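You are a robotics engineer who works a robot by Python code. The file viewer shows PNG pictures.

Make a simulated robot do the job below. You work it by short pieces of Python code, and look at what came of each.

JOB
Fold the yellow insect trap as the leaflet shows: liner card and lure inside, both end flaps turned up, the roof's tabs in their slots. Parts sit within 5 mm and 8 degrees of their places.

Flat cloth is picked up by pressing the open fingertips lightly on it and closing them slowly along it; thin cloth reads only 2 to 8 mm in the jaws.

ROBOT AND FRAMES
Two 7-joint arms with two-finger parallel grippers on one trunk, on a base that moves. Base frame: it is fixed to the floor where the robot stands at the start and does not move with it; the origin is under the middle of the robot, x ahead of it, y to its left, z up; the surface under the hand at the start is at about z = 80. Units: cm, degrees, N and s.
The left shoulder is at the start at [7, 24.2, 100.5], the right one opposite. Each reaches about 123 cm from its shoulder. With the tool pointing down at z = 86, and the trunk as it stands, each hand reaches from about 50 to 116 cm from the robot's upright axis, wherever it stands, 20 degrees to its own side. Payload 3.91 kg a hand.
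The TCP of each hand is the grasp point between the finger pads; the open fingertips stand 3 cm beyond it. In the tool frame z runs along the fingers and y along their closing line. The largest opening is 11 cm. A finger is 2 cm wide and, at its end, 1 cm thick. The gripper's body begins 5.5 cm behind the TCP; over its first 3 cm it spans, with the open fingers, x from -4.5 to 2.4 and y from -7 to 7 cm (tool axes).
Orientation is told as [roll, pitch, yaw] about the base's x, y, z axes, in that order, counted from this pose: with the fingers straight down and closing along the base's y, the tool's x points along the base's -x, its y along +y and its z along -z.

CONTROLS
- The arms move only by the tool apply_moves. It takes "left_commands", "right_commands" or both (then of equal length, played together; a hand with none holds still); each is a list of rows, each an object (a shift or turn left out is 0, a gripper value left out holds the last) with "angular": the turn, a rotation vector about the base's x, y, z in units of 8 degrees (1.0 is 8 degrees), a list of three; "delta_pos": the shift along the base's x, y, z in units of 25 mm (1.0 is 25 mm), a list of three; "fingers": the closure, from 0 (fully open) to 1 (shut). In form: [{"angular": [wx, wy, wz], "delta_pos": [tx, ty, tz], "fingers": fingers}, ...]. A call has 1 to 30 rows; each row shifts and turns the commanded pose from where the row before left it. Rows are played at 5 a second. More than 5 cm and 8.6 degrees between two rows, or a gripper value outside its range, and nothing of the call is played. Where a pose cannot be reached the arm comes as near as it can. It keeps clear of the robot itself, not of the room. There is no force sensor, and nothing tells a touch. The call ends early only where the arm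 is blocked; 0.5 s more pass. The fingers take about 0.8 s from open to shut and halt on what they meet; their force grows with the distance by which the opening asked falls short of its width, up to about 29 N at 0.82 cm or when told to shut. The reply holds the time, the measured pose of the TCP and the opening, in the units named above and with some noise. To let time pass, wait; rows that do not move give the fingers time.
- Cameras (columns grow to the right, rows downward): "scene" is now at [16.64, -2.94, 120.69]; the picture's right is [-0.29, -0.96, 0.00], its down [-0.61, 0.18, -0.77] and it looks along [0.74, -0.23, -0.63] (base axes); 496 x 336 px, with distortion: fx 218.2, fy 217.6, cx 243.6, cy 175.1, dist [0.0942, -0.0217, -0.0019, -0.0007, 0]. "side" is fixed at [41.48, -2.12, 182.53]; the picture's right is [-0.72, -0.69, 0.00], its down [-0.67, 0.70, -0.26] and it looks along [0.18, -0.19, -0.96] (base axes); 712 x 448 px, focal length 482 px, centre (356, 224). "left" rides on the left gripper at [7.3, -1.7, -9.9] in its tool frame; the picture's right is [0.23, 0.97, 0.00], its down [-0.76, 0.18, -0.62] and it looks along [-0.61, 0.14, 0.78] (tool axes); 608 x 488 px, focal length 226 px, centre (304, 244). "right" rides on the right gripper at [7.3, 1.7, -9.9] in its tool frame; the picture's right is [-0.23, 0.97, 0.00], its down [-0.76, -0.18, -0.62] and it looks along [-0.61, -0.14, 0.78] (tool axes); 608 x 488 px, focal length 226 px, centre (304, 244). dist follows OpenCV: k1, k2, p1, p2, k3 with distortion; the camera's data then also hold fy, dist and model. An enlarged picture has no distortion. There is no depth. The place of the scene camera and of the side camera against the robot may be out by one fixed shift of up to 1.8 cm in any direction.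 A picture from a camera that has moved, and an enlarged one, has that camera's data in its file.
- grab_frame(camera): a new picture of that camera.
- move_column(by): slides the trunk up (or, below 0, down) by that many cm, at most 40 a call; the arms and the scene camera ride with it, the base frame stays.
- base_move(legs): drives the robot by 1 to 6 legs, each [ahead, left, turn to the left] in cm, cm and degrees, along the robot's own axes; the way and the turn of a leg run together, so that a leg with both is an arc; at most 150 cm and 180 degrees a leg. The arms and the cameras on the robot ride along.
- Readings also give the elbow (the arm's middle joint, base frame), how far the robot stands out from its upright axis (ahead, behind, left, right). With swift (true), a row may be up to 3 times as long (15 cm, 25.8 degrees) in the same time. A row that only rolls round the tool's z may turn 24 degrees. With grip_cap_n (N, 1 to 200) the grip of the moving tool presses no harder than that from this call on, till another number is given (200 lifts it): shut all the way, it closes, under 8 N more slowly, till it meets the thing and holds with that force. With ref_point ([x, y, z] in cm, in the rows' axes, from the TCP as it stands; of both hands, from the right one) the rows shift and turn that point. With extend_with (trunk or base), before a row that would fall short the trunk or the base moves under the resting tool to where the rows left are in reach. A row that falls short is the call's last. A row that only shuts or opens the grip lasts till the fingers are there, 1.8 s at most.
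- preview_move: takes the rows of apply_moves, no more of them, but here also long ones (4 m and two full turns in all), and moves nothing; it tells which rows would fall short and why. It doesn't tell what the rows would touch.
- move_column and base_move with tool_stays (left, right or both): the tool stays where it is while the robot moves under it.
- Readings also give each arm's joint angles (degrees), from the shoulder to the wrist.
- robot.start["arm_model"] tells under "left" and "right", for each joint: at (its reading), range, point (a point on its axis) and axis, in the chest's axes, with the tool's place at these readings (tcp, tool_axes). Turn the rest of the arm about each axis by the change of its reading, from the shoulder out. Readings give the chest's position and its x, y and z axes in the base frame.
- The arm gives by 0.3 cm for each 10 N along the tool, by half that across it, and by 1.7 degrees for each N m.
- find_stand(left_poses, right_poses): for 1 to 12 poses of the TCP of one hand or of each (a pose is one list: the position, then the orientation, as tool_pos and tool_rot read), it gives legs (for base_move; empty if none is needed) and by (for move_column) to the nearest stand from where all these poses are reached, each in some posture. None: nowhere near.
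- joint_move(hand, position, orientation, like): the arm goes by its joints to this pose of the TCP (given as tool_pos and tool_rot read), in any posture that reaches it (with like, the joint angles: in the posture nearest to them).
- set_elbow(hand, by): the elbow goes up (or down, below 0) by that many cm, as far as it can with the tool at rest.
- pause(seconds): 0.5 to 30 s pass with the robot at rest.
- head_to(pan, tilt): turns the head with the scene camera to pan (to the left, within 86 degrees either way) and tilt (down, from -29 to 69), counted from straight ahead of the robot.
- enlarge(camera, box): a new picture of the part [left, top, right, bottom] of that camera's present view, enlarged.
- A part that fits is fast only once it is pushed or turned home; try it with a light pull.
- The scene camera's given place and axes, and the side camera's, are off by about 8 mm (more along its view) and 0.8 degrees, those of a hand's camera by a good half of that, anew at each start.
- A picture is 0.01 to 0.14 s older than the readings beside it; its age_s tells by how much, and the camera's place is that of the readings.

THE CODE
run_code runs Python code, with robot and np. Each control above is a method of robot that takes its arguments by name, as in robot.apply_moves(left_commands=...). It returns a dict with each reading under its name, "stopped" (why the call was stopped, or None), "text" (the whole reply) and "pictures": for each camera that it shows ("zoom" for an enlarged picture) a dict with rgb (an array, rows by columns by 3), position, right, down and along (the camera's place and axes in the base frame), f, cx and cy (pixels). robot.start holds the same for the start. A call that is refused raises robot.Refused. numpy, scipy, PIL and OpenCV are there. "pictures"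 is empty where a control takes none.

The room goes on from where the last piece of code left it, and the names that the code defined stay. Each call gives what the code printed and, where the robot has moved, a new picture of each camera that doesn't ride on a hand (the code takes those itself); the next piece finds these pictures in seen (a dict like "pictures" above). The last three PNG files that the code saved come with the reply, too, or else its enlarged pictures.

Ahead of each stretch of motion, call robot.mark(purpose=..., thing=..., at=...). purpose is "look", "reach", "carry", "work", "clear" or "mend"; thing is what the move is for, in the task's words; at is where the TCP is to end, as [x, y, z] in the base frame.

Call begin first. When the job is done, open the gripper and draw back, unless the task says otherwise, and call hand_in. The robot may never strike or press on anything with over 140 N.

Request:
begin()

```text
The code runs in /workdir/runs/start0.
t: 0.0
left_tool_pos: [73.71, 17.49, 109.59]
left_tool_rot: [0.0, 0.0, 0.0]
left_width: 10.98
left_joint angles: [97.1, 39.9, -67.2, 101.2, 101.0, -115.4, 64.8]
left_elbow: [50.24, 56.44, 107.28]
right_tool_pos: [73.72, -49.38, 107.27]
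right_tool_rot: [-0.1, -0.1, -0.1]
right_width: 10.99
right_joint angles: [93.5, -22.3, 65.2, 96.5, -96.1, -115.4, -76.2]
right_elbow: [57.83, -6.96, 105.52]
trunk travel left (down, up): [-45.0, 49.0]
robot x, y, heading: [-0.07, 0.01, 0.1]
stands out: [79.9, 27.0, 66.0, 56.4]
chest position: [0.96, 0.12, 100.46]
chest axes: [[0.9999, 0.0, -0.0108], [0.0, 1.0, -0.0016], [0.0108, 0.0016, 0.9999]]
head pan, tilt: [-16.9, 38.7]
at 0 s; pictures: scene, side
```

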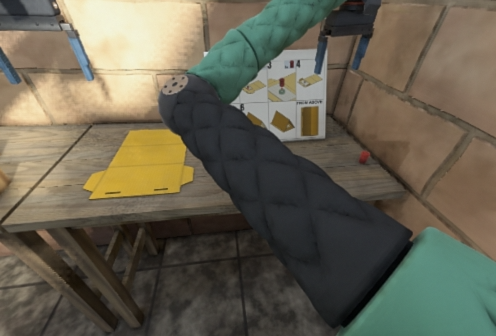

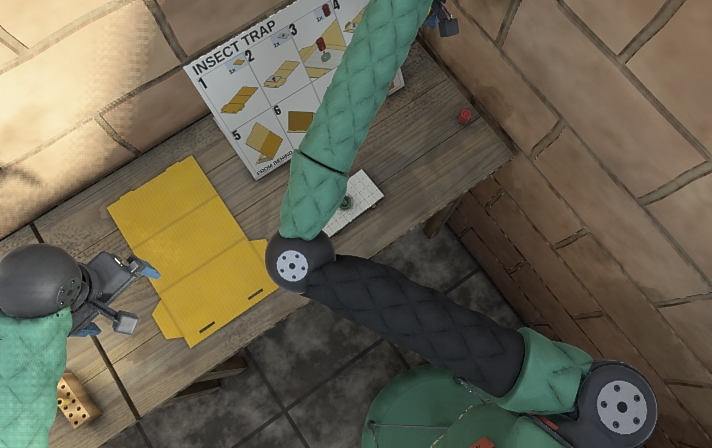

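```python
from PIL import Image
import cv2
print(robot.start.keys())
for k,v in robot.start['pictures'].items():
    print(k,{a:(b if a!='rgb' else b.shape) for a,b in v.items()})
print(robot.start['arm_model'])
def save(p,name):
    Image.fromarray(np.asarray(p['rgb']).astype(np.uint8)).save(name)
r=robot.enlarge(camera='side',box=[180,0,420,190]); save(r['pictures']['zoom'],'a.png'); print({a:(b if a!='rgb' else b.shape) for a,b in r['pictures']['zoom'].items()})
r=robot.enlarge(camera='scene',box=[200,40,340,150]); save(r['pictures']['zoom'],'b.png')
r=robot.enlarge(camera='side',box=[90,140,310,360]); save(r['pictures']['zoom'],'c.png')
```

```text
dict_keys(['stopped', 'text', 't', 'left_tool_pos', 'left_tool_rot', 'left_width', 'left_joint angles', 'left_elbow', 'right_tool_pos', 'right_tool_rot', 'right_width', 'right_joint angles', 'right_elbow', 'trunk travel left (down, up)', 'robot x, y, heading', 'stands out', 'chest position', 'chest axes', 'head pan, tilt', 'pictures', 'arm_model'])
scene {'position': array([ 16.64,  -2.94, 120.69]), 'right': array([-0.2909, -0.9568,  0.0047]), 'down': array([-0.6064,  0.1805, -0.7744]), 'along': array([ 0.74  , -0.2281, -0.6327]), 'f': 218.2, 'cx': 243.6, 'cy': 175.1, 'fy': 217.6, 'dist': array([ 0.0942, -0.0217, -0.0019, -0.0007,  0.    ]), 'model': 'radial', 'age_s': 0.042, 'rgb': (336, 496, 3)}
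right {'position': array([ 66.21, -47.69, 117.07]), 'right': array([ 2.282e-01,  9.736e-01, -6.000e-04]), 'down': array([ 0.7624, -0.1783,  0.6221]), 'along': array([ 0.6056, -0.1423, -0.7829]), 'f': 226.3, 'cx': 304.0, 'cy': 244.0, 'age_s': 0.038, 'rgb': (488, 608, 3)}
left {'position': array([ 66.5 ,  15.74, 119.49]), 'right': array([-0.2259,  0.9741, -0.0015]), 'down': array([0.7628, 0.1779, 0.6218]), 'along': array([ 0.606 ,  0.1393, -0.7832]), 'f': 226.3, 'cx': 304.0, 'cy': 244.0, 'age_s': 0.025, 'rgb': (488, 608, 3)}
side {'position': array([ 41.48,  -2.12, 182.53]), 'right': array([-0.7219, -0.692 ,  0.    ]), 'down': array([-0.6676,  0.6965, -0.2632]), 'along': array([ 0.1821, -0.19  , -0.9647]), 'f': 482.5, 'cx': 356.0, 'cy': 224.0, 'age_s': 0.039, 'rgb': (448, 712, 3)}
{'left': {'at': [97.08, 39.92, -67.16, 101.18, 101.01, -115.36, 64.76], 'range': [[-66.0, 170.0], [-23.0, 147.0], [-147.0, 147.0], [2.0, 144.0], [-164.0, 164.0], [-115.0, 115.0], [-172.0, 172.0]], 'point': [[5.92, 15.42, 0.17], [5.92, 24.08, 0.18], [18.25, 34.49, 1.86], [49.0, 56.15, 7.51], [58.17, 44.9, 15.15], [70.95, 17.12, 29.88], [71.07, 17.13, 24.38]], 'axis': [[0.0, -1.0, -0.0016], [-0.134, -0.0016, 0.991], [-0.7601, -0.6415, -0.1038], [0.3703, -0.2963, -0.8804], [-0.3766, 0.8185, -0.4339], [-0.9042, -0.4266, -0.0199], [-0.0207, -0.0028, 0.9998]], 'slides': [False, False, False, False, False, False, False], 'tcp': [71.35, 17.17, 10.89], 'tool_axes': [[-0.9998, -0.0001, -0.0207], [-0.0002, 1.0, 0.0028], [0.0207, 0.0028, -0.9998]]}, 'right': {'at': [93.51, -22.28, 65.23, 96.46, -96.09, -115.39, -76.15], 'range': [[-66.0, 170.0], [-23.0, 147.0], [-147.0, 147.0], [2.0, 144.0], [-164.0, 164.0], [-115.0, 115.0], [-172.0, 172.0]], 'point': [[5.92, -15.75, 0.11], [5.92, -24.42, 0.1], [20.89, -18.27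, 1.19], [56.99, -7.04, 5.37], [63.84, -20.02, 12.69], [70.88, -49.83, 27.32], [70.99, -49.82, 21.82]], 'axis': [[0.0, -1.0, -0.0016], [0.072, 0.0016, -0.9974], [0.9229, 0.3791, 0.0672], [0.2238, -0.3862, -0.8949], [0.2074, -0.8783, 0.4309], [-0.9707, -0.2394, -0.0209], [0.0208, 0.0026, -0.9998]], 'slides': [False, False, False, False, False, False, False], 'tcp': [71.28, -49.78, 8.32], 'tool_axes': [[-0.9998, -0.0001, -0.0208], [-0.0001, 1.0, 0.0026], [0.0208, 0.0026, -0.9998]]}}
{'position': array([ 41.48,  -2.12, 182.53]), 'right': array([-0.7219, -0.692 ,  0.    ]), 'down': array([-0.6676,  0.6965, -0.2632]), 'along': array([ 0.1821, -0.19  , -0.9647]), 'f': 1137.8, 'cx': 488.0, 'cy': 528.2, 'age_s': 0.039, 'rgb': (448, 712, 3)}
at 0 s; pictures: a.png, b.png, c.png
```

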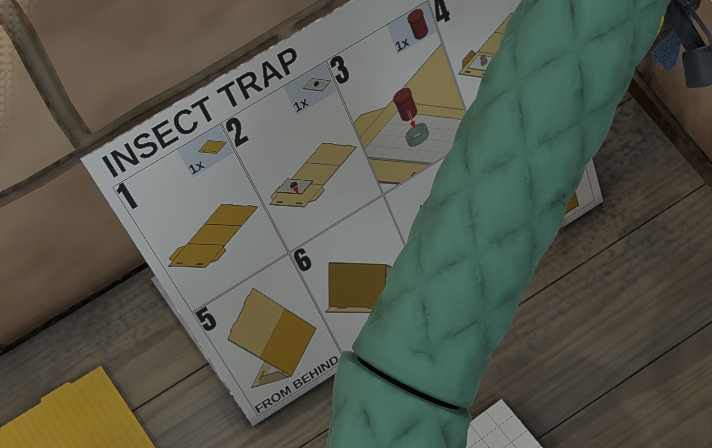

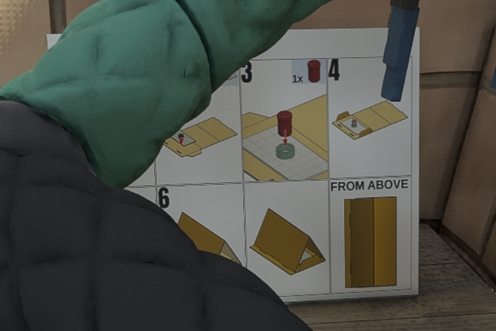

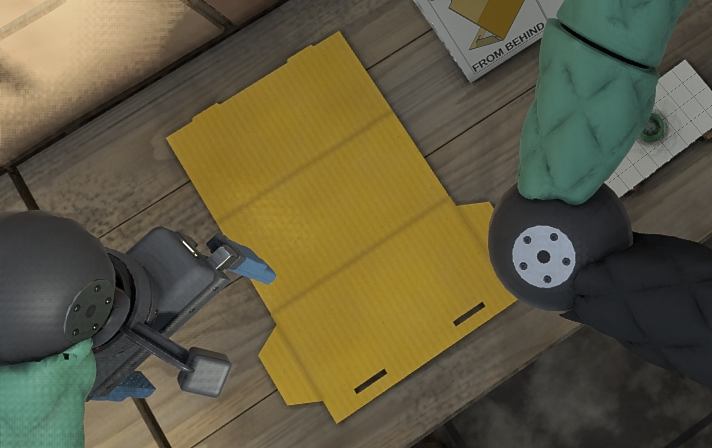

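```python
r=robot.grab_frame(camera='right'); pr=r['pictures']['right']; save(pr,'a.png')
r=robot.grab_frame(camera='left'); pl=r['pictures']['left']; save(pl,'b.png')
```

```text
at 0 s; pictures: a.png, b.png
```

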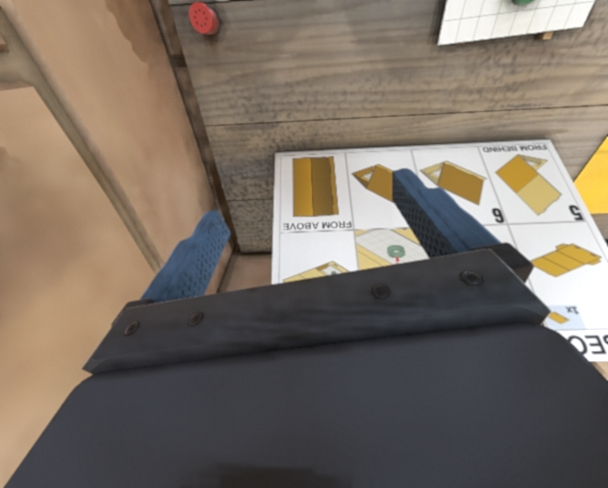

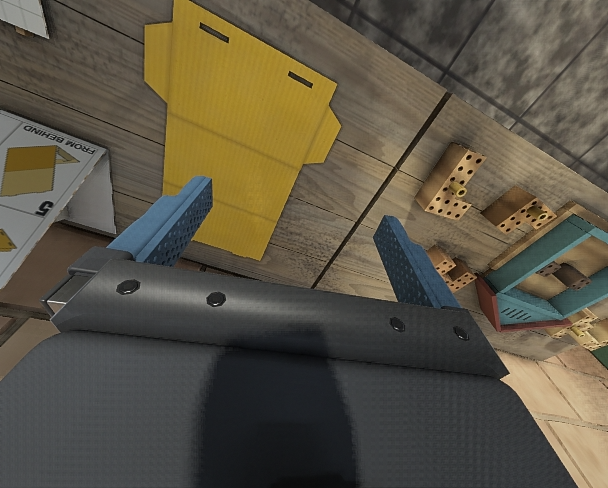

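```python
def zoom(cam,box,name,rot=False):
    r=robot.enlarge(camera=cam,box=box); p=r['pictures']['zoom']
    im=np.asarray(p['rgb']).astype(np.uint8)
    if rot: im=im[::-1,::-1]
    Image.fromarray(im).save(name); return p
p1=zoom('right',[470,130,590,230],'a.png',True)
p2=zoom('right',[400,135,510,230],'b.png',True)
p3=zoom('right',[270,140,410,250],'c.png',True)
```

```text
at 0 s; pictures: a.png, b.png, c.png
```

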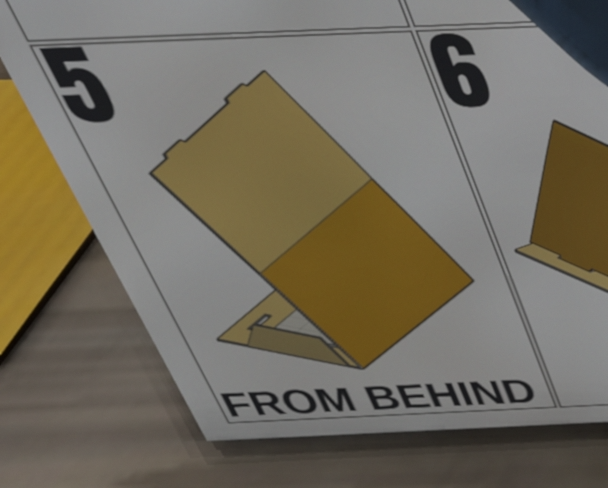

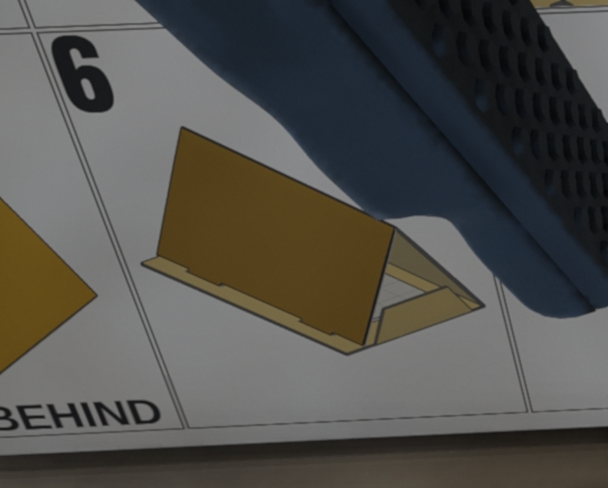

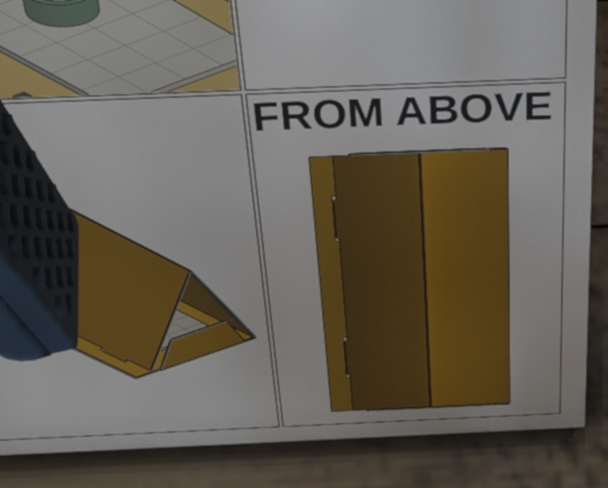

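```python
p1=zoom('side',[205,45,305,120],'a.png')
p2=zoom('scene',[285,52,335,92],'b.png')
p3=zoom('scene',[245,52,305,102],'c.png')
```

```text
at 0 s; pictures: a.png, b.png, c.png
```

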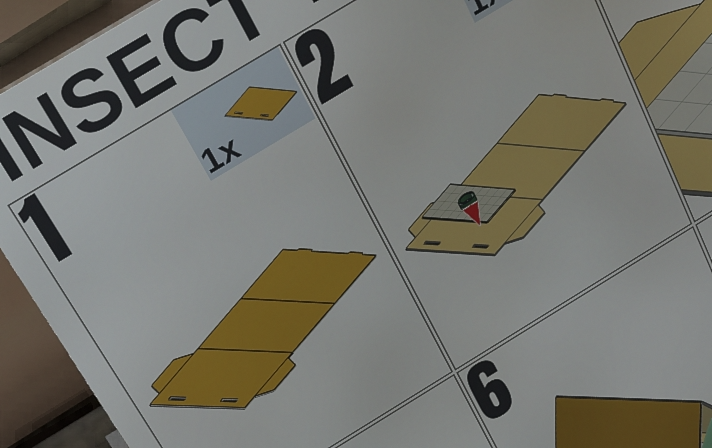

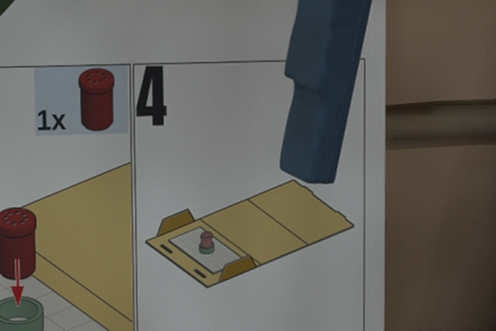

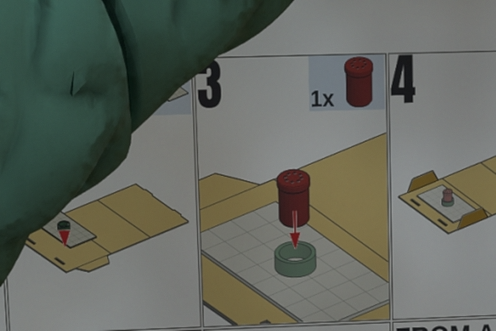

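```python
p1=zoom('right',[420,0,608,100],'a.png',True)
p2=zoom('side',[310,155,400,245],'b.png')
p3=zoom('left',[0,0,100,80],'c.png',True)
```

```text
at 0 s; pictures: a.png, b.png, c.png
```

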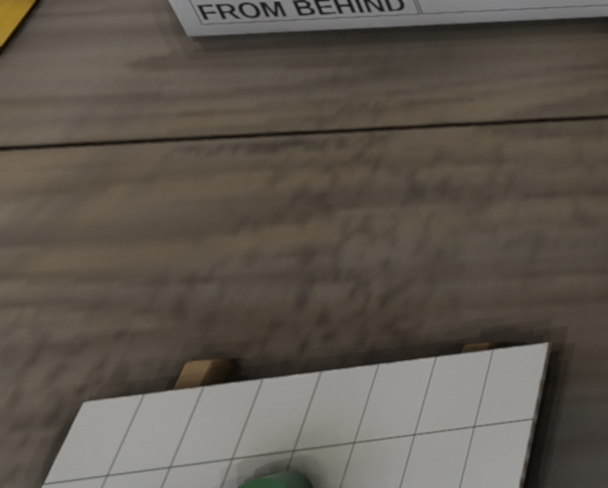

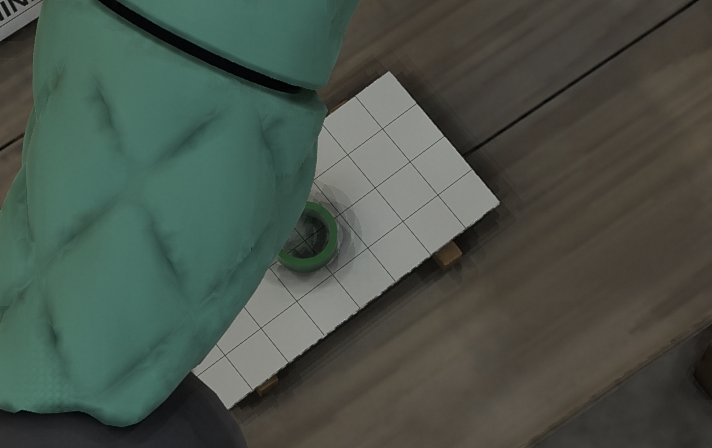

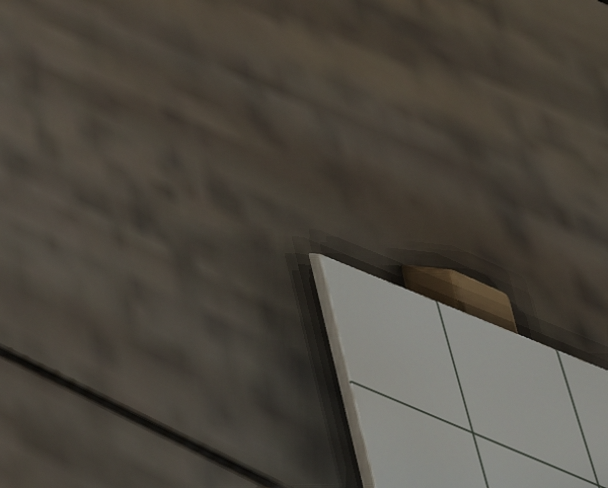

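```python
p1=zoom('scene',[340,135,390,175],'a.png')
p2=zoom('scene',[70,115,210,210],'b.png')
p3=zoom('left',[120,0,380,270],'c.png',True)
```

```text
at 0 s; pictures: a.png, b.png, c.png
```

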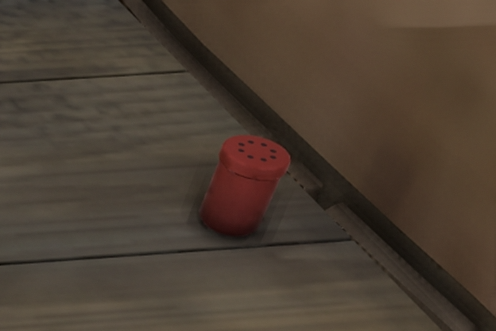

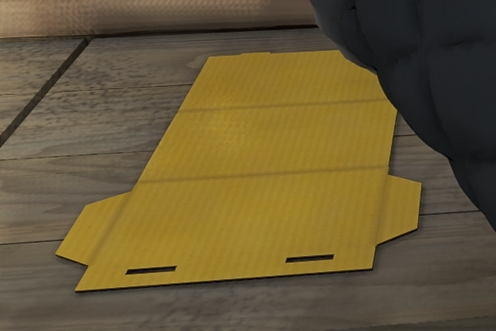

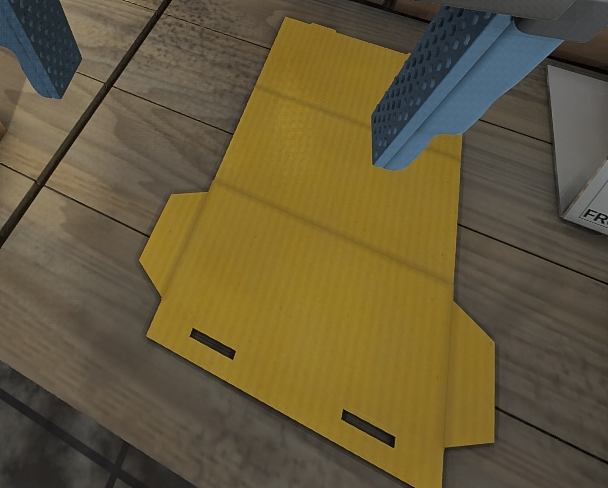

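```python
def ray(p,u,v):
    if 'dist' in p and p.get('dist') is not None and np.any(p['dist']):
        K=np.array([[p['f'],0,p['cx']],[0,p.get('fy',p['f']),p['cy']],[0,0,1.]])
        q=cv2.undistortPoints(np.array([[[u,v]]],float),K,np.array(p['dist'],float))[0,0]; x,y=q
    else:
        x=(u-p['cx'])/p['f']; y=(v-p['cy'])/p.get('fy',p['f'])
    d=np.array(p['along'])+x*np.array(p['right'])+y*np.array(p['down'])
    return np.array(p['position'],float),d/np.linalg.norm(d)
def onz(p,u,v,z):
    o,d=ray(p,u,v); return o+d*(z-o[2])/d[2]
def proj(p,X):
    X=np.atleast_2d(np.array(X,float))-np.array(p['position'])
    c=np.stack([X@np.array(p['right']),X@np.array(p['down']),X@np.array(p['along'])],1)
    if 'dist' in p and p.get('dist') is not None and np.any(p['dist']):
        K=np.array([[p['f'],0,p['cx']],[0,p.get('fy',p['f']),p['cy']],[0,0,1.]])
        return cv2.projectPoints(c,np.zeros(3),np.zeros(3),K,np.array(p['dist'],float))[0][:,0]
    return np.stack([p['cx']+p['f']*c[:,0]/c[:,2],p['cy']+p.get('fy',p['f'])*c[:,1]/c[:,2]],1)
def tri(obs):
    A=np.zeros((3,3));b=np.zeros(3);R=[]
    for p,u,v in obs:
        o,d=ray(p,u,v);M=np.eye(3)-np.outer(d,d);A+=M;b+=M@o;R.append((o,M))
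    X=np.linalg.solve(A,b)
    return X,[round(float(np.linalg.norm(M@(X-o))),2) for o,M in R]
np.set_printoptions(precision=2,suppress=True,linewidth=160)
def ymask(p):
    hsv=cv2.cvtColor(np.asarray(p['rgb']).astype(np.uint8),cv2.COLOR_RGB2HSV)
    return ((hsv[...,0]>17)&(hsv[...,0]<32)&(hsv[...,1]>150)&(hsv[...,2]>60)).astype(np.uint8)
def ypoly(p,eps=2):
    m=ymask(p); cs,h=cv2.findContours(m,cv2.RETR_CCOMP,cv2.CHAIN_APPROX_NONE)
    out=[]
    for c in sorted(cs,key=cv2.contourArea,reverse=True)[:3]:
        if cv2.contourArea(c)>30: out.append(cv2.approxPolyDP(c,eps,True)[:,0])
    return out
ZS=zoom('side',[90,140,310,360],'a.png')
ZL=zoom('left',[120,0,380,270],'b.png')
ZC=zoom('scene',[70,115,210,210],'c.png')
for n,p in (('side',ZS),('left',ZL),('scene',ZC)):
    print(n)
    for poly in ypoly(p):
        for u,v in poly: print('  ',u,v,onz(p,u,v,80.3))
        print()
```

```text
84 [96.92 14.38 80.3 ]
   195 189 [96.48 14.73 80.3 ]
   204 199 [94.92 14.76 80.3 ]
   219 228 [91.29 15.67 80.3 ]
   230 238 [89.61 15.56 80.3 ]
   251 247 [87.26 14.64 80.3 ]
   277 273 [83.15 14.53 80.3 ]
   277 278 [82.74 14.88 80.3 ]
   268 286 [82.77 16.07 80.3 ]
   251 282 [84.38 17.03 80.3 ]
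   258 289 [83.28 17.   80.3 ]
   276 322 [79.29 17.92 80.3 ]
   276 327 [78.9  18.25 80.3 ]
   259 358 [77.73 21.51 80.3 ]
   274 380 [74.92 21.88 80.3 ]
   273 383 [74.76 22.14 80.3 ]
   277 385 [74.31 21.99 80.3 ]
   277 390 [73.93 22.31 80.3 ]
   280 390 [73.71 22.1  80.3 ]
   287 403 [72.21 22.44 80.3 ]
   324 401 [69.65 19.72 80.3 ]
   333 419 [67.65 20.25 80.3 ]
   340 421 [66.99 19.89 80.3 ]
   338 423 [66.99 20.16 80.3 ]
   359 406 [66.72 17.59 80.3 ]
   360 408 [66.5  17.65 80.3 ]
   369 399 [66.51 16.43 80.3 ]
   378 396 [66.07 15.6  80.3 ]
   386 388 [66.08 14.51 80.3 ]
   385 391 [65.93 14.78 80.3 ]
   397 380 [65.86 13.2  80.3 ]
   401 380 [65.57 12.92 80.3 ]
   403 376 [65.72 12.51 80.3 ]
   404 378 [65.5  12.57 80.3 ]
   416 367 [65.43 10.98 80.3 ]
   424 364 [65.07 10.21 80.3 ]
   427 359 [65.22  9.66 80.3 ]
   436 353 [65.    8.61 80.3 ]
   437 355 [64.78  8.67 80.3 ]
   445 347 [64.78  7.55 80.3 ]
   448 348 [64.48  7.41 80.3 ]
   455 340 [64.56  6.36 80.3 ]
   455 343 [64.34  6.57 80.3 ]
   461 336 [64.41  5.65 80.3 ]
   462 338 [64.19  5.72 80.3 ]
   470 333 [63.97  4.8  80.3 ]
   477 325 [64.05  3.74 80.3 ]
   480 326 [63.75  3.59 80.3 ]
   489 317 [63.75  2.31 80.3 ]
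   490 319 [63.53  2.38 80.3 ]
   499 313 [63.3   1.31 80.3 ]
   499 310 [63.53  1.09 80.3 ]
   516 301 [62.93 -0.78 80.3 ]
   497 280 [65.95 -0.92 80.3 ]
   488 261 [68.1  -1.65 80.3 ]
   486 230 [70.67 -3.79 80.3 ]
   491 207 [72.11 -5.89 80.3 ]
   488 203 [72.66 -5.97 80.3 ]
   457 207 [74.73 -3.37 80.3 ]
   446 195 [76.55 -3.46 80.3 ]
   446 191 [76.88 -3.76 80.3 ]
   443 190 [77.19 -3.61 80.3 ]
   445 189 [77.12 -3.83 80.3 ]
   437 181 [78.39 -3.84 80.3 ]
   438 178 [78.56 -4.14 80.3 ]
   431 172 [79.6  -4.07 80.3 ]
   433 171 [79.53 -4.3  80.3 ]
   429 169 [80.   -4.15 80.3 ]
   430 166 [80.17 -4.45 80.3 ]
   423 156 [81.55 -4.69 80.3 ]
   421 157 [81.62 -4.46 80.3 ]
   420 151 [82.2  -4.85 80.3 ]
   415 148 [82.85 -4.7  80.3 ]
   415 144 [83.18 -5.   80.3 ]
   411 142 [83.67 -4.86 80.3 ]
   411 138 [84.   -5.16 80.3 ]
   407 136 [84.49 -5.02 80.3 ]
   400 125 [85.97 -5.33 80.3 ]
   402 124 [85.9  -5.56 80.3 ]
   393 115 [87.39 -5.57 80.3 ]
   383 100 [89.48 -5.98 80.3 ]
   384 97 [89.66 -6.29 80.3 ]
   367 76 [92.86 -6.63 80.3 ]
   367 71 [93.3  -7.02 80.3 ]
   364 71 [93.54 -6.79 80.3 ]
   364 67 [93.9  -7.11 80.3 ]
   358 62 [94.83 -7.04 80.3 ]
   359 59 [95.02 -7.35 80.3 ]
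   357 57 [95.36 -7.36 80.3 ]
   358 61 [94.92 -7.12 80.3 ]
   355 58 [95.43 -7.12 80.3 ]
   356 55 [95.62 -7.44 80.3 ]
   352 53 [96.12 -7.29 80.3 ]
   352 49 [96.48 -7.6  80.3 ]
   344 41 [97.85 -7.62 80.3 ]
   346 40 [97.78 -7.85 80.3 ]
   343 40 [98.02 -7.62 80.3 ]

   522 0 [ 87.07 -24.87  80.3 ]
   489 0 [ 89.77 -22.28  80.3 ]
   478 22 [ 88.7  -19.57  80.3 ]
   484 28 [ 87.69 -19.54  80.3 ]
   503 37 [ 85.36 -20.26  80.3 ]

   486 304 [64.96  1.6  80.3 ]
   482 310 [64.8   2.31 80.3 ]
   466 321 [65.17  4.24 80.3 ]
   465 319 [65.39  4.17 80.3 ]
   463 323 [65.24  4.6  80.3 ]
   462 321 [65.47  4.53 80.3 ]
   460 325 [65.32  4.95 80.3 ]
   459 323 [65.54  4.88 80.3 ]
   457 327 [65.39  5.31 80.3 ]
   452 324 [65.99  5.45 80.3 ]
   453 319 [66.29  5.03 80.3 ]
   474 304 [65.86  2.46 80.3 ]
   477 305 [65.56  2.32 80.3 ]
   480 300 [65.71  1.75 80.3 ]

left
   167 0 [64.16 -0.75 80.3 ]
   165 37 [66.03 -1.1  80.3 ]
   160 40 [66.26 -1.45 80.3 ]
   162 41 [66.28 -1.32 80.3 ]
   115 46 [67.28 -4.53 80.3 ]
   114 144 [73.2 -5.7 80.3]
   150 181 [75.15 -3.33 80.3 ]
   155 190 [75.73 -3.02 80.3 ]
   147 351 [91.18 -5.85 80.3 ]
   172 350 [90.47 -3.29 80.3 ]
   186 332 [88.07 -1.69 80.3 ]
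   205 316 [85.9   0.29 80.3 ]
   216 315 [85.55  1.36 80.3 ]
   234 320 [85.67  3.07 80.3 ]
   237 324 [86.03  3.35 80.3 ]
   238 372 [91.57  3.36 80.3 ]
   199 432 [101.01  -1.35  80.3 ]
   251 449 [102.31   4.76  80.3 ]
   255 448 [102.04   5.24  80.3 ]
   263 453 [102.64   6.23  80.3 ]
   267 452 [102.36   6.71  80.3 ]
   273 458 [103.2    7.48  80.3 ]
   282 461 [103.45   8.61  80.3 ]
   302 463 [103.21  11.12  80.3 ]
   304 466 [103.67  11.41  80.3 ]
   323 470 [103.82  13.87  80.3 ]
   322 467 [103.32  13.69  80.3 ]
   326 463 [102.52  14.11  80.3 ]
   332 444 [99.23 14.47 80.3 ]
   336 441 [98.65 14.89 80.3 ]
   336 435 [97.72 14.77 80.3 ]
   339 434 [97.49 15.11 80.3 ]
   339 428 [96.59 14.99 80.3 ]
   346 418 [94.95 15.59 80.3 ]
   345 414 [94.41 15.4  80.3 ]
   348 413 [94.19 15.71 80.3 ]
   362 375 [88.89 16.46 80.3 ]
   367 369 [88.05 16.86 80.3 ]
   375 346 [85.24 17.2  80.3 ]
   378 345 [85.06 17.48 80.3 ]
   376 344 [85.   17.26 80.3 ]
   379 337 [84.18 17.42 80.3 ]
   382 336 [84.   17.69 80.3 ]
   381 332 [83.6  17.51 80.3 ]
   385 329 [83.2  17.84 80.3 ]
   391 309 [81.07 18.   80.3 ]
   401 294 [79.43 18.62 80.3 ]
   428 294 [78.85 21.12 80.3 ]
   427 292 [78.69 20.98 80.3 ]
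   439 289 [78.16 22.01 80.3 ]
   453 261 [75.47 22.54 80.3 ]
   452 258 [75.24 22.38 80.3 ]
   468 230 [72.74 23.04 80.3 ]
   468 225 [72.37 22.91 80.3 ]
   467 227 [72.54 22.88 80.3 ]
   445 189 [70.26 20.21 80.3 ]
   455 162 [68.32 20.45 80.3 ]
   460 156 [67.86 20.71 80.3 ]
   458 149 [67.47 20.42 80.3 ]
   395 116 [66.61 15.19 80.3 ]
   394 113 [66.45 15.08 80.3 ]
   285 54 [65.03  6.97 80.3 ]
   284 51 [64.89  6.9  80.3 ]
   246 32 [64.52  4.32 80.3 ]
   245 29 [64.39  4.26 80.3 ]
   207 10 [64.04  1.79 80.3 ]
   206 7 [63.91  1.74 80.3 ]
   198 5 [63.93  1.23 80.3 ]
   197 2 [63.8   1.17 80.3 ]

   211 42 [65.57  1.97 80.3 ]
   217 39 [65.32  2.38 80.3 ]
   220 43 [65.48  2.57 80.3 ]
   266 66 [65.96  5.69 80.3 ]
   266 77 [66.56  5.71 80.3 ]
   262 79 [66.73  5.43 80.3 ]
   213 53 [66.12  2.07 80.3 ]

   372 129 [67.76 13.65 80.3 ]
   377 127 [67.56 14.   80.3 ]
   416 148 [68.15 17.21 80.3 ]
   419 152 [68.34 17.5  80.3 ]
   417 158 [68.75 17.45 80.3 ]
   412 160 [68.97 17.09 80.3 ]
   370 136 [68.22 13.58 80.3 ]

scene
   377 77 [91.45 -1.75 80.3 ]
   365 68 [93.79 -0.67 80.3 ]
   345 60 [96.23  1.3  80.3 ]
   337 51 [98.62  2.05 80.3 ]
   250 53 [100.85  11.29  80.3 ]
   209 58 [100.9   15.53  80.3 ]
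   133 190 [77.58 19.79 80.3 ]
   87 206 [76.3  23.11 80.3 ]
   66 238 [72.33 23.89 80.3 ]
   62 240 [72.15 24.14 80.3 ]
   64 241 [71.98 23.96 80.3 ]
   56 254 [70.47 24.22 80.3 ]
   83 263 [68.76 22.01 80.3 ]
   88 269 [67.92 21.51 80.3 ]
   77 287 [66.03 21.91 80.3 ]
   88 289 [65.57 21.09 80.3 ]
   77 290 [65.69 21.84 80.3 ]
   231 279 [63.68 11.09 80.3 ]
   223 277 [64.08 11.67 80.3 ]
   247 275 [63.79  9.96 80.3 ]
   258 277 [63.33  9.16 80.3 ]
   255 275 [63.62  9.39 80.3 ]
   310 273 [62.66  5.43 80.3 ]
   304 271 [63.01  5.86 80.3 ]
   324 272 [62.47  4.41 80.3 ]
   316 270 [62.87  4.99 80.3 ]
   371 268 [61.9   0.98 80.3 ]
   378 241 [64.9   0.22 80.3 ]
   382 242 [64.68 -0.07 80.3 ]
   389 239 [64.89 -0.63 80.3 ]
   388 237 [65.16 -0.58 80.3 ]
   416 228 [65.63 -2.84 80.3 ]
   417 202 [68.99 -3.32 80.3 ]
   420 201 [69.06 -3.58 80.3 ]
   421 185 [71.27 -3.93 80.3 ]
   420 191 [70.44 -3.74 80.3 ]
   417 183 [71.65 -3.63 80.3 ]
   388 175 [73.55 -1.32 80.3 ]
   386 164 [75.28 -1.29 80.3 ]
   389 162 [75.52 -1.58 80.3 ]
   390 141 [78.9  -1.97 80.3 ]
   392 142 [78.68 -2.14 80.3 ]
   396 115 [83.32 -2.95 80.3 ]
   393 105 [85.29 -2.84 80.3 ]
   382 93 [87.97 -1.98 80.3 ]

   333 253 [64.46  3.68 80.3 ]
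   325 254 [64.52  4.28 80.3 ]
   333 255 [64.23  3.69 80.3 ]
   332 259 [63.78  3.78 80.3 ]
   323 259 [63.98  4.45 80.3 ]
   329 261 [63.61  4.01 80.3 ]
   285 261 [64.58  7.24 80.3 ]
   287 257 [65.01  7.1  80.3 ]
   295 257 [64.83  6.51 80.3 ]
   291 255 [65.16  6.81 80.3 ]

   176 266 [66.37 15.18 80.3 ]
   171 273 [65.65 15.45 80.3 ]
   125 273 [66.64 18.76 80.3 ]
   128 269 [67.05 18.62 80.3 ]
at 0 s; pictures: a.png, b.png, c.png
```

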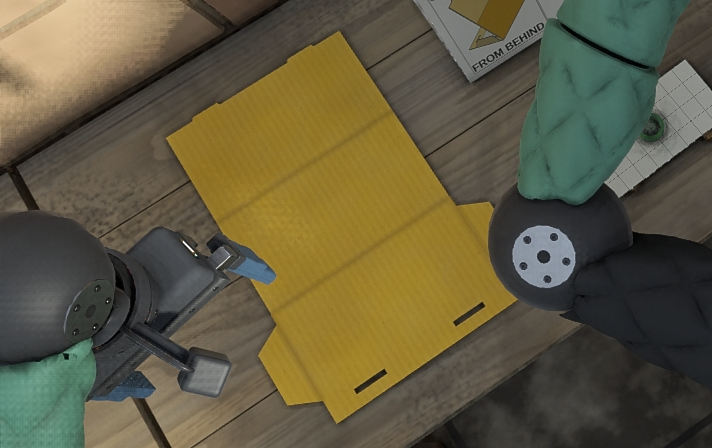

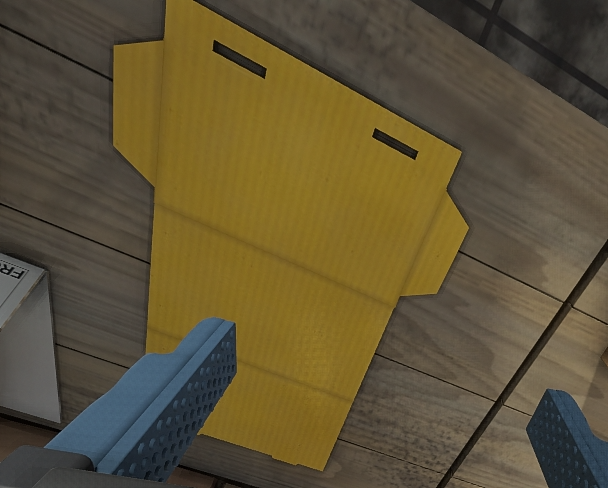

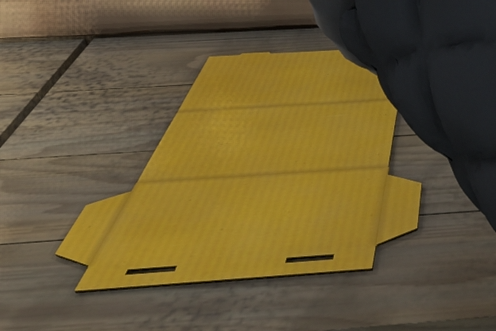

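```python
A1=zoom('scene',[75,160,130,205],'a.png')
A2=zoom('scene',[160,155,210,200],'b.png')
A3=zoom('scene',[115,118,180,160],'c.png')
```

```text
at 0 s; pictures: a.png, b.png, c.png
```

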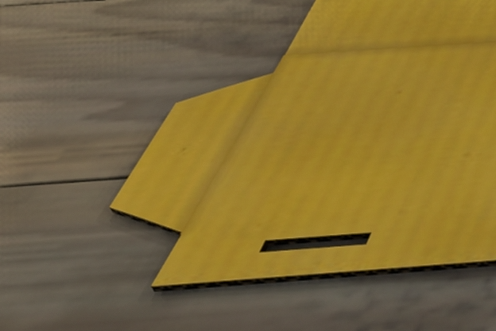

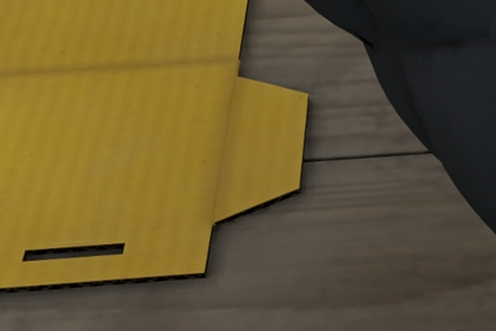

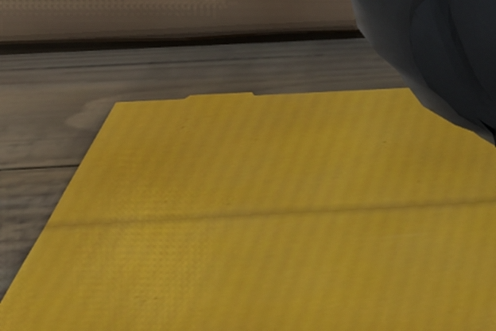

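```python
B1=zoom('left',[280,75,370,175],'a.png',True)
B2=zoom('left',[125,10,225,115],'b.png',True)
B3=zoom('left',[180,205,290,280],'c.png',True)
```

```text
at 0 s; pictures: a.png, b.png, c.png
```

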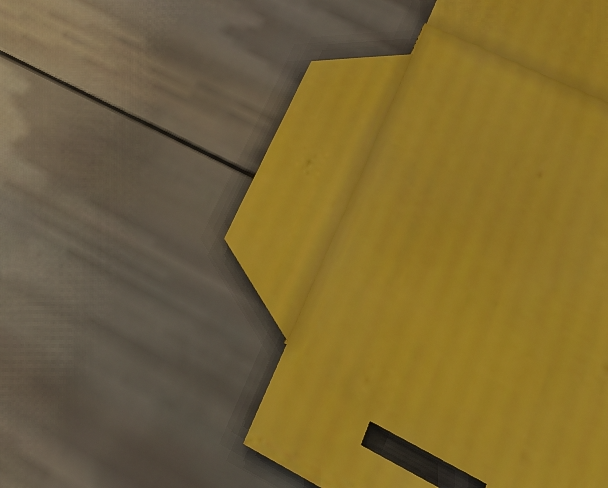

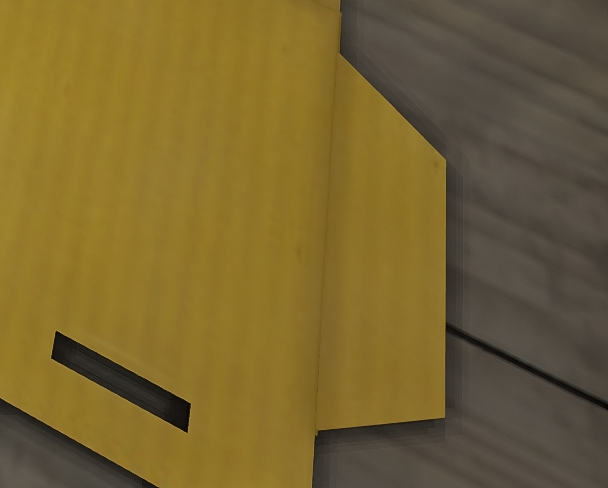

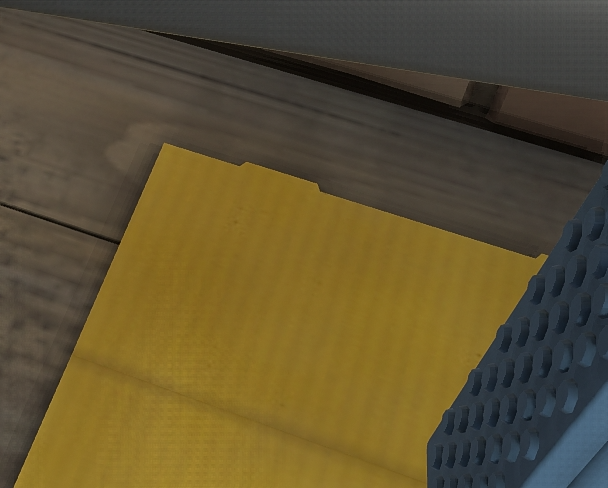

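```python
C1=zoom('side',[135,280,255,355],'a.png')
C2=zoom('side',[195,230,315,305],'b.png')
C3=zoom('side',[95,148,215,223],'c.png')
print(A1['rgb'].shape,B1['rgb'].shape,C1['rgb'].shape)
```

```text
(331, 496, 3) (488, 608, 3) (448, 712, 3)
at 0 s; pictures: a.png, b.png, c.png
```

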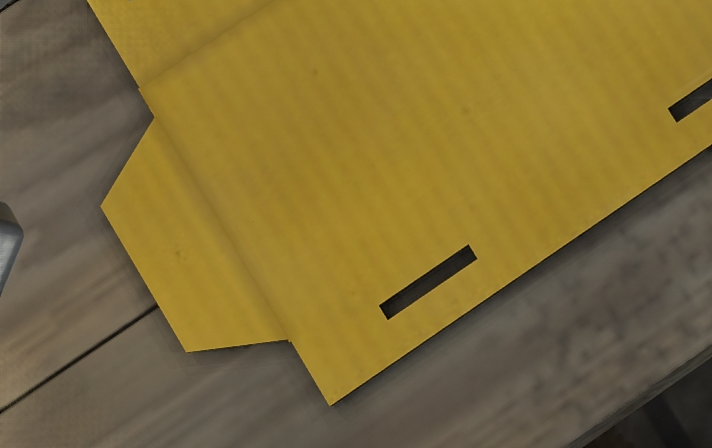

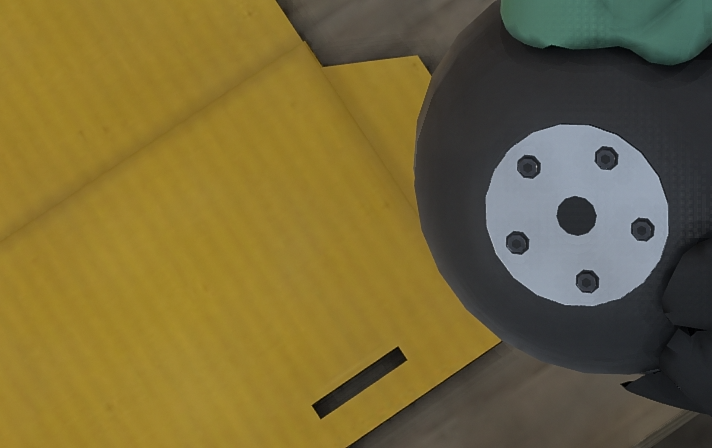

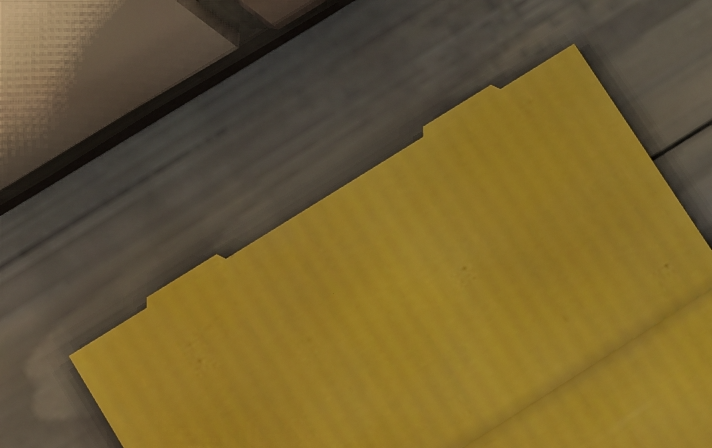

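```python
from scipy.optimize import least_squares
from scipy.spatial.transform import Rotation as Rot
def unrot(u,v): return (607-u,487-v)
obs=[]
def add(p,cam,d,rot=False):
    for k,(u,v) in d.items():
        if rot: u,v=unrot(u,v)
        obs.append((p,cam,k,u,v))
add(A1,'scene',dict(NL=(152,287),Lnr=(181,233),Lnt=(110,208),Lft=(175,103),Lfr=(273,72),sLfl=(266,240),sLfr=(371,233),sLnr=(366,245),sLnl=(259,252)))
add(A2,'scene',dict(NR=(205,273),Rnr=(213,224),Rnt=(300,189),Rft=(308,94),Rfr=(238,76),c1R=(240,60),sRfl=(25,249),sRfr=(126,243),sRnr=(123,255),sRnl=(22,261)))
add(A3,'scene',dict(FL=(116,102),tLlr=(184,98),tLlt=(189,94),tLrt=(253,92),tLrr=(256,96),c2L=(46,225)))
add(B1,'left',dict(NL=(244,444),Lnr=(286,343),Lnt=(224,239),Lft=(311,61),Lfr=(410,54),c1L=(426,22),sLfl=(370,421),sLnl=(361,445)),True)
add(B2,'left',dict(Rfr=(341,53),Rft=(446,160),Rnt=(445,418),Rnr=(317,431),sRfl=(56,330),sRfr=(191,404),sRnr=(188,433),sRnl=(51,358),c1R=(341,10)),True)
add(B3,'left',dict(FL=(163,143),tLlr=(239,166),tLlt=(246,162),tLrt=(317,183),tLrr=(320,192),tRlr=(535,259),c2L=(75,353)),True)
add(C1,'side',dict(NL=(330,405),Lnr=(289,340),Lnt=(187,352),Lft=(101,206),Lfr=(154,117),c1L=(139,89),sLfl=(379,305),sLfr=(469,244),sLnr=(477,259),sLnl=(388,320),sRfl=(668,108),sRnl=(677,122)))
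add(C2,'side',dict(c1R=(305,41),Rfr=(323,67),Rft=(417,56),sRfl=(312,405),sRfr=(398,346),sRnr=(407,360),sRnl=(321,419)))
add(C3,'side',dict(FL=(69,356),FR=(574,44),tLlr=(147,308),tLlt=(148,297),tLrt=(217,254),tLrr=(227,259),tRlr=(423,138),tRlt=(424,126),tRrt=(491,85),tRrr=(501,90)))
names=['x0','y0','z0','yaw','W','F','fn','ff','fh','ftn','ftf','aL','aR','so','si','sn','sf','L1','L2','a1','a2','to','ti','th','tb']
init=dict(x0=65.5,y0=10,z0=80.3,yaw=-11,W=10.6,F=13.2,fn=2.5,ff=12.4,fh=3.5,ftn=4.5,ftf=10.3,aL=5,aR=5,so=7.7,si=4,sn=1.2,sf=1.8,L1=11,L2=11,a1=0,a2=0,to=7.5,ti=4.2,th=.4,tb=.2)
def model(m):
    P={}
    for s,S in ((1,'L'),(-1,'R')):
        a=np.radians(m['a'+S]);W=m['W']
        P['N'+S]=(0,s*W,0);P[S+'nr']=(m['fn'],s*W,0);P[S+'fr']=(m['ff'],s*W,0)
        P[S+'nt']=(m['ftn'],s*(W+m['fh']*np.cos(a)),m['fh']*np.sin(a));P[S+'ft']=(m['ftf'],s*(W+m['fh']*np.cos(a)),m['fh']*np.sin(a))
        P['c1'+S]=(m['F'],s*W,0)
        o,i=('l','r') if s>0 else ('r','l')
        P['s'+S+'f'+o]=(m['sf'],s*m['so'],0);P['s'+S+'n'+o]=(m['sn'],s*m['so'],0)
        P['s'+S+'f'+i]=(m['sf'],s*m['si'],0);P['s'+S+'n'+i]=(m['sn'],s*m['si'],0)
        a1=np.radians(m['a1']);a2=a1+np.radians(m['a2'])
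        c2=np.array([m['F']+m['L1']*np.cos(a1),0,m['L1']*np.sin(a1)]);d2=np.array([np.cos(a2),0,np.sin(a2)]);Y=np.array([0,s,0.])
        P['c2'+S]=c2+W*Y;e=c2+m['L2']*d2;P['F'+S]=e+W*Y
        P['t'+S+o+'r']=e+m['to']*Y;P['t'+S+i+'r']=e+m['ti']*Y
        P['t'+S+o+'t']=e+(m['to']-m['tb'])*Y+m['th']*d2;P['t'+S+i+'t']=e+(m['ti']+m['tb'])*Y+m['th']*d2
    R=Rot.from_euler('z',m['yaw'],degrees=True).as_matrix();o=np.array([m['x0'],m['y0'],m['z0']])
    return {k:o+R@np.array(v,float) for k,v in P.items()}
def corr(p,c):
    q=dict(p);R=Rot.from_rotvec(np.radians(c[3:6])).as_matrix()
    q['position']=np.array(p['position'])+c[:3]
    for k in('right','down','along'): q[k]=R@np.array(p[k])
    return q
cams=['scene','side','left'];sig={'scene':(1.0,.6),'side':(1.0,.6),'left':(.3,.3)}
def res(x):
    m=dict(zip(names,x));P=model(m);C={c:x[len(names)+6*i:len(names)+6*i+6] for i,c in enumerate(cams)};r=[]
    for p,c,k,u,v in obs: r+=list((proj(corr(p,C[c]),P[k])[0]-[u,v])/1.2)
    for c in cams: r+=list(C[c][:3]/sig[c][0])+list(C[c][3:]/sig[c][1])
    return np.array(r)
s=least_squares(res,[init[n] for n in names]+[0]*18)
M=dict(zip(names,s.x));cov=np.linalg.inv(s.jac.T@s.jac);sd=np.sqrt(np.diag(cov))
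for n,v,e in zip(names,s.x,sd):print(n,round(v,2),'+-',round(e,2))
print(s.x[len(names):].reshape(3,6),np.sqrt(np.mean(s.fun**2)))
CC={c:s.x[len(names)+6*i:len(names)+6*i+6] for i,c in enumerate(cams)}
```

```text
x0 65.33 +- 0.31
y0 10.15 +- 0.3
z0 80.24 +- 0.6
yaw -10.79 +- 0.24
W 10.94 +- 0.13
F 13.49 +- 0.17
fn 2.75 +- 0.04
ff 12.25 +- 0.15
fh 3.14 +- 0.04
ftn 4.45 +- 0.06
ftf 10.6 +- 0.13
aL -0.22 +- 0.88
aR -0.25 +- 0.78
so 7.77 +- 0.09
si 4.12 +- 0.05
sn 1.35 +- 0.03
sf 1.97 +- 0.03
L1 12.11 +- 0.17
L2 11.45 +- 0.17
a1 -0.78 +- 0.46
a2 1.13 +- 0.74
to 7.66 +- 0.1
ti 4.25 +- 0.06
th 0.39 +- 0.03
tb 0.22 +- 0.02
[[ 0.57 -0.97  0.66 -0.09 -0.01 -0.61]
 [ 0.55  0.16  0.38  0.13  0.13  0.18]
 [-0.1   0.07 -0.09  0.06  0.14  0.01]] 0.5721940883110583
at 0 s; pictures: none, as the robot has not moved
```

```python
D1=zoom('side',[310,155,400,245],'a.png')
D2=zoom('side',[410,60,530,180],'b.png')
D3=zoom('right',[150,0,270,80],'c.png')
```

```text
at 0 s; pictures: a.png, b.png, c.png
```

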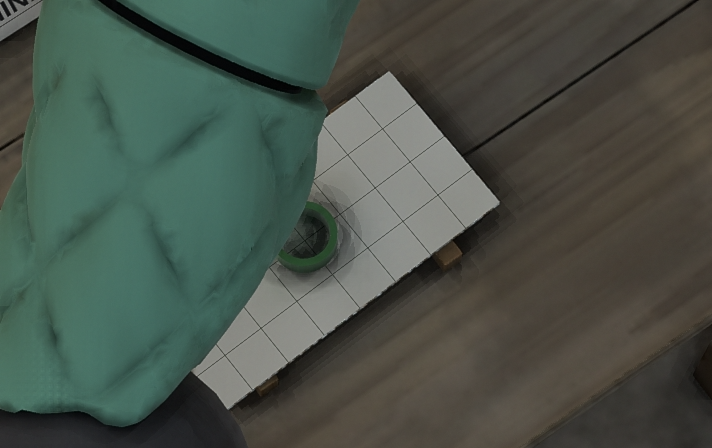

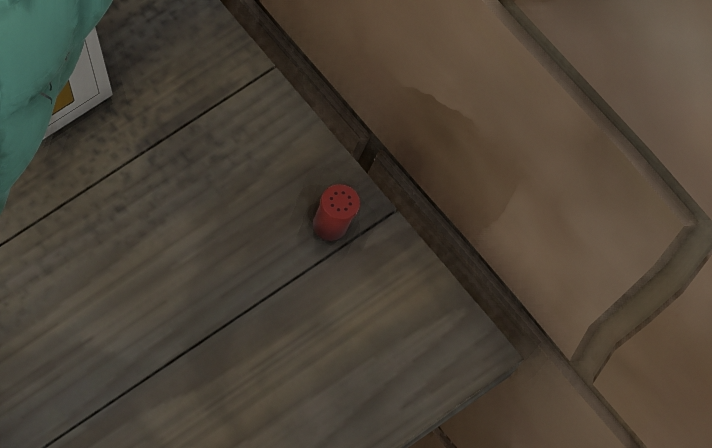

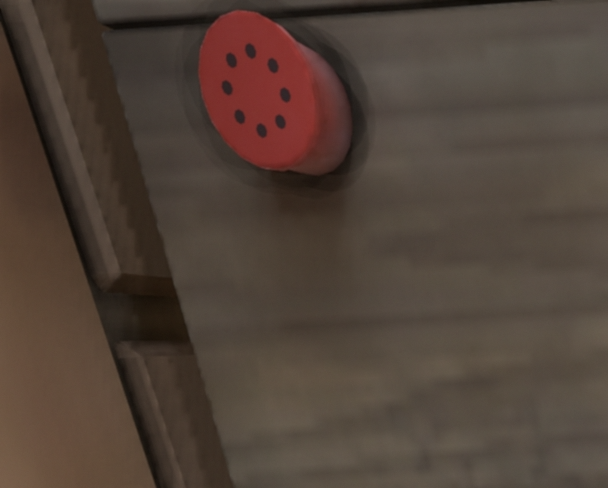

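```python
D4=zoom('right',[425,0,605,70],'a.png')
D5=zoom('scene',[291,72,321,94],'b.png')
D6=zoom('side',[300,5,360,80],'c.png')
```

```text
at 0 s; pictures: a.png, b.png, c.png
```

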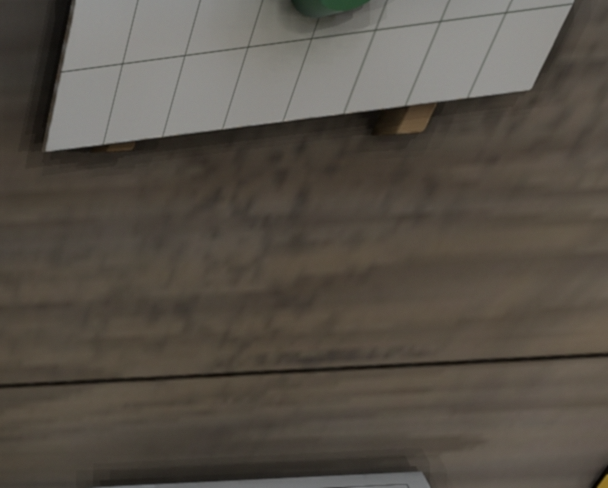

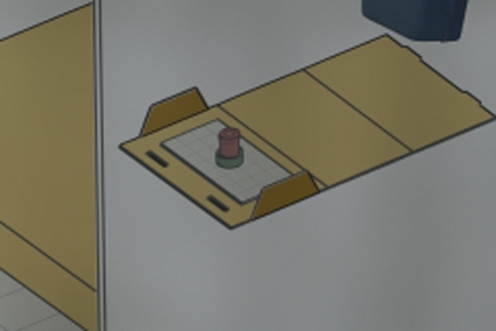

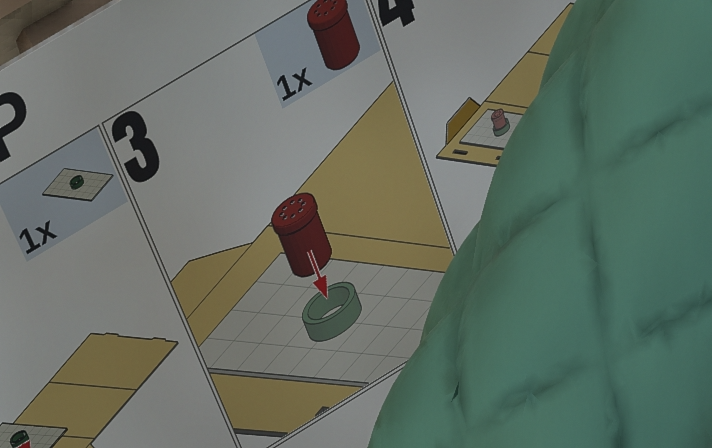

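```python
src=np.float32([(120,146),(231,227),(387,34),(497,118),(218,106),(329,188),(304,69),(413,152)]);L=13.5+12+11.6
dst=np.float32([(0,11),(0,-11),(L,11),(L,-11),(13.5,11),(13.5,-11),(25.5,11),(25.5,-11)])
H,_=cv2.findHomography(src,dst)
print(cv2.perspectiveTransform(src[None],H)[0])
print('liner in leaflet',cv2.perspectiveTransform(np.float32([[(161,143),(242,203),(219,119)]]),H)[0])
cs=lambda p:corr(p,CC['side']); cc=lambda p:corr(p,CC['scene'])
print('liner far right',tri([(cs(D1),390,71),(D4,46,151)]))
for z in (81,81.5,82):
    print(z,onz(cs(D1),390,71,z),onz(cs(D1),499,204,z),onz(cs(D1),232,409,z),onz(D4,46,151,z),onz(D4,532,90,z),onz(cs(D1),306,235,z+1))
E=zoom('scene',[340,135,390,175],'a.png')
print('lure top',tri([(cs(D2),341,201),(D3,256,90),(cc(E),256,150)]))
print('lure base',onz(cs(D2),331,222,80))
S0=cs(robot.start['pictures']['side'])
for n,(u,v) in dict(cornerNR=(513,155),edge1=(445,202),edge2=(330,270),edge3=(160,395),rightEdge=(430,57),back1=(40,215),back2=(200,125),gap1=(37,235),gap2=(135,410),leafL=(255,180),leafR=(406,86)).items(): print(n,onz(S0,u,v,80))
print('leaf top left',tri([(S0,183,66),(cc(robot.start['pictures']['scene']),204,52)]))
```

```text
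[[ -0.04  11.02]
 [ -0.04 -10.87]
 [ 37.04  11.08]
 [ 37.08 -11.05]
 [ 13.52  10.86]
 [ 13.57 -11.14]
 [ 25.57  11.03]
 [ 25.48 -10.92]]
liner in leaflet [[ 3.98  8.62]
 [ 3.91 -7.48]
 [12.05  8.58]]
liner far right (array([ 68.45, -31.75,  81.65]), [0.4, 0.4])
81 [ 69.02 -31.85  81.  ] [ 61.13 -30.64  81.  ] [ 63.08 -15.69  81.  ] [ 68.1 -31.6  81. ] [ 70.23 -15.64  81.  ] [ 66.08 -23.41  82.  ]
81.5 [ 68.89 -31.7   81.5 ] [ 61.03 -30.5   81.5 ] [ 62.98 -15.62  81.5 ] [ 68.08 -31.82  81.5 ] [ 70.18 -16.08  81.5 ] [ 65.96 -23.31  82.5 ]
82 [ 68.75 -31.55  82.  ] [ 60.94 -30.36  82.  ] [ 62.87 -15.55  82.  ] [ 68.05 -32.04  82.  ] [ 70.12 -16.53  82.  ] [ 65.84 -23.2   83.  ]
lure top (array([ 60.37, -57.15,  83.71]), [0.22, 0.42, 0.3])
lure base [ 60.79 -57.67  80.  ]
cornerNR [ 46.71 -58.78  80.  ]
edge1 [ 50.48 -39.41  80.  ]
edge2 [ 58.18 -10.65  80.  ]
edge3 [64.92 31.22 80.  ]
rightEdge [ 77.55 -64.76  80.  ]
back1 [113.2   25.29  80.  ]
back2 [104.17 -13.85  80.  ]
gap1 [109.94  28.5   80.  ]
gap2 [66.34 36.53 80.  ]
leafL [ 84.9  -13.47  80.  ]
leafR [ 76.41 -54.85  80.  ]
leaf top left (array([ 99.49, -16.45, 106.05]), [0.01, 0.01])
at 0 s; pictures: a.png
```

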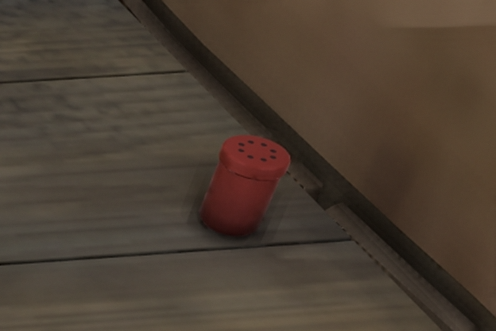

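```python
F1=zoom('left',[170,165,240,235],'a.png')
F2=zoom('scene',[55,10,125,95],'b.png')
F3=zoom('left',[400,120,608,360],'c.png',True)
```

```text
at 0 s; pictures: a.png, b.png, c.png
```

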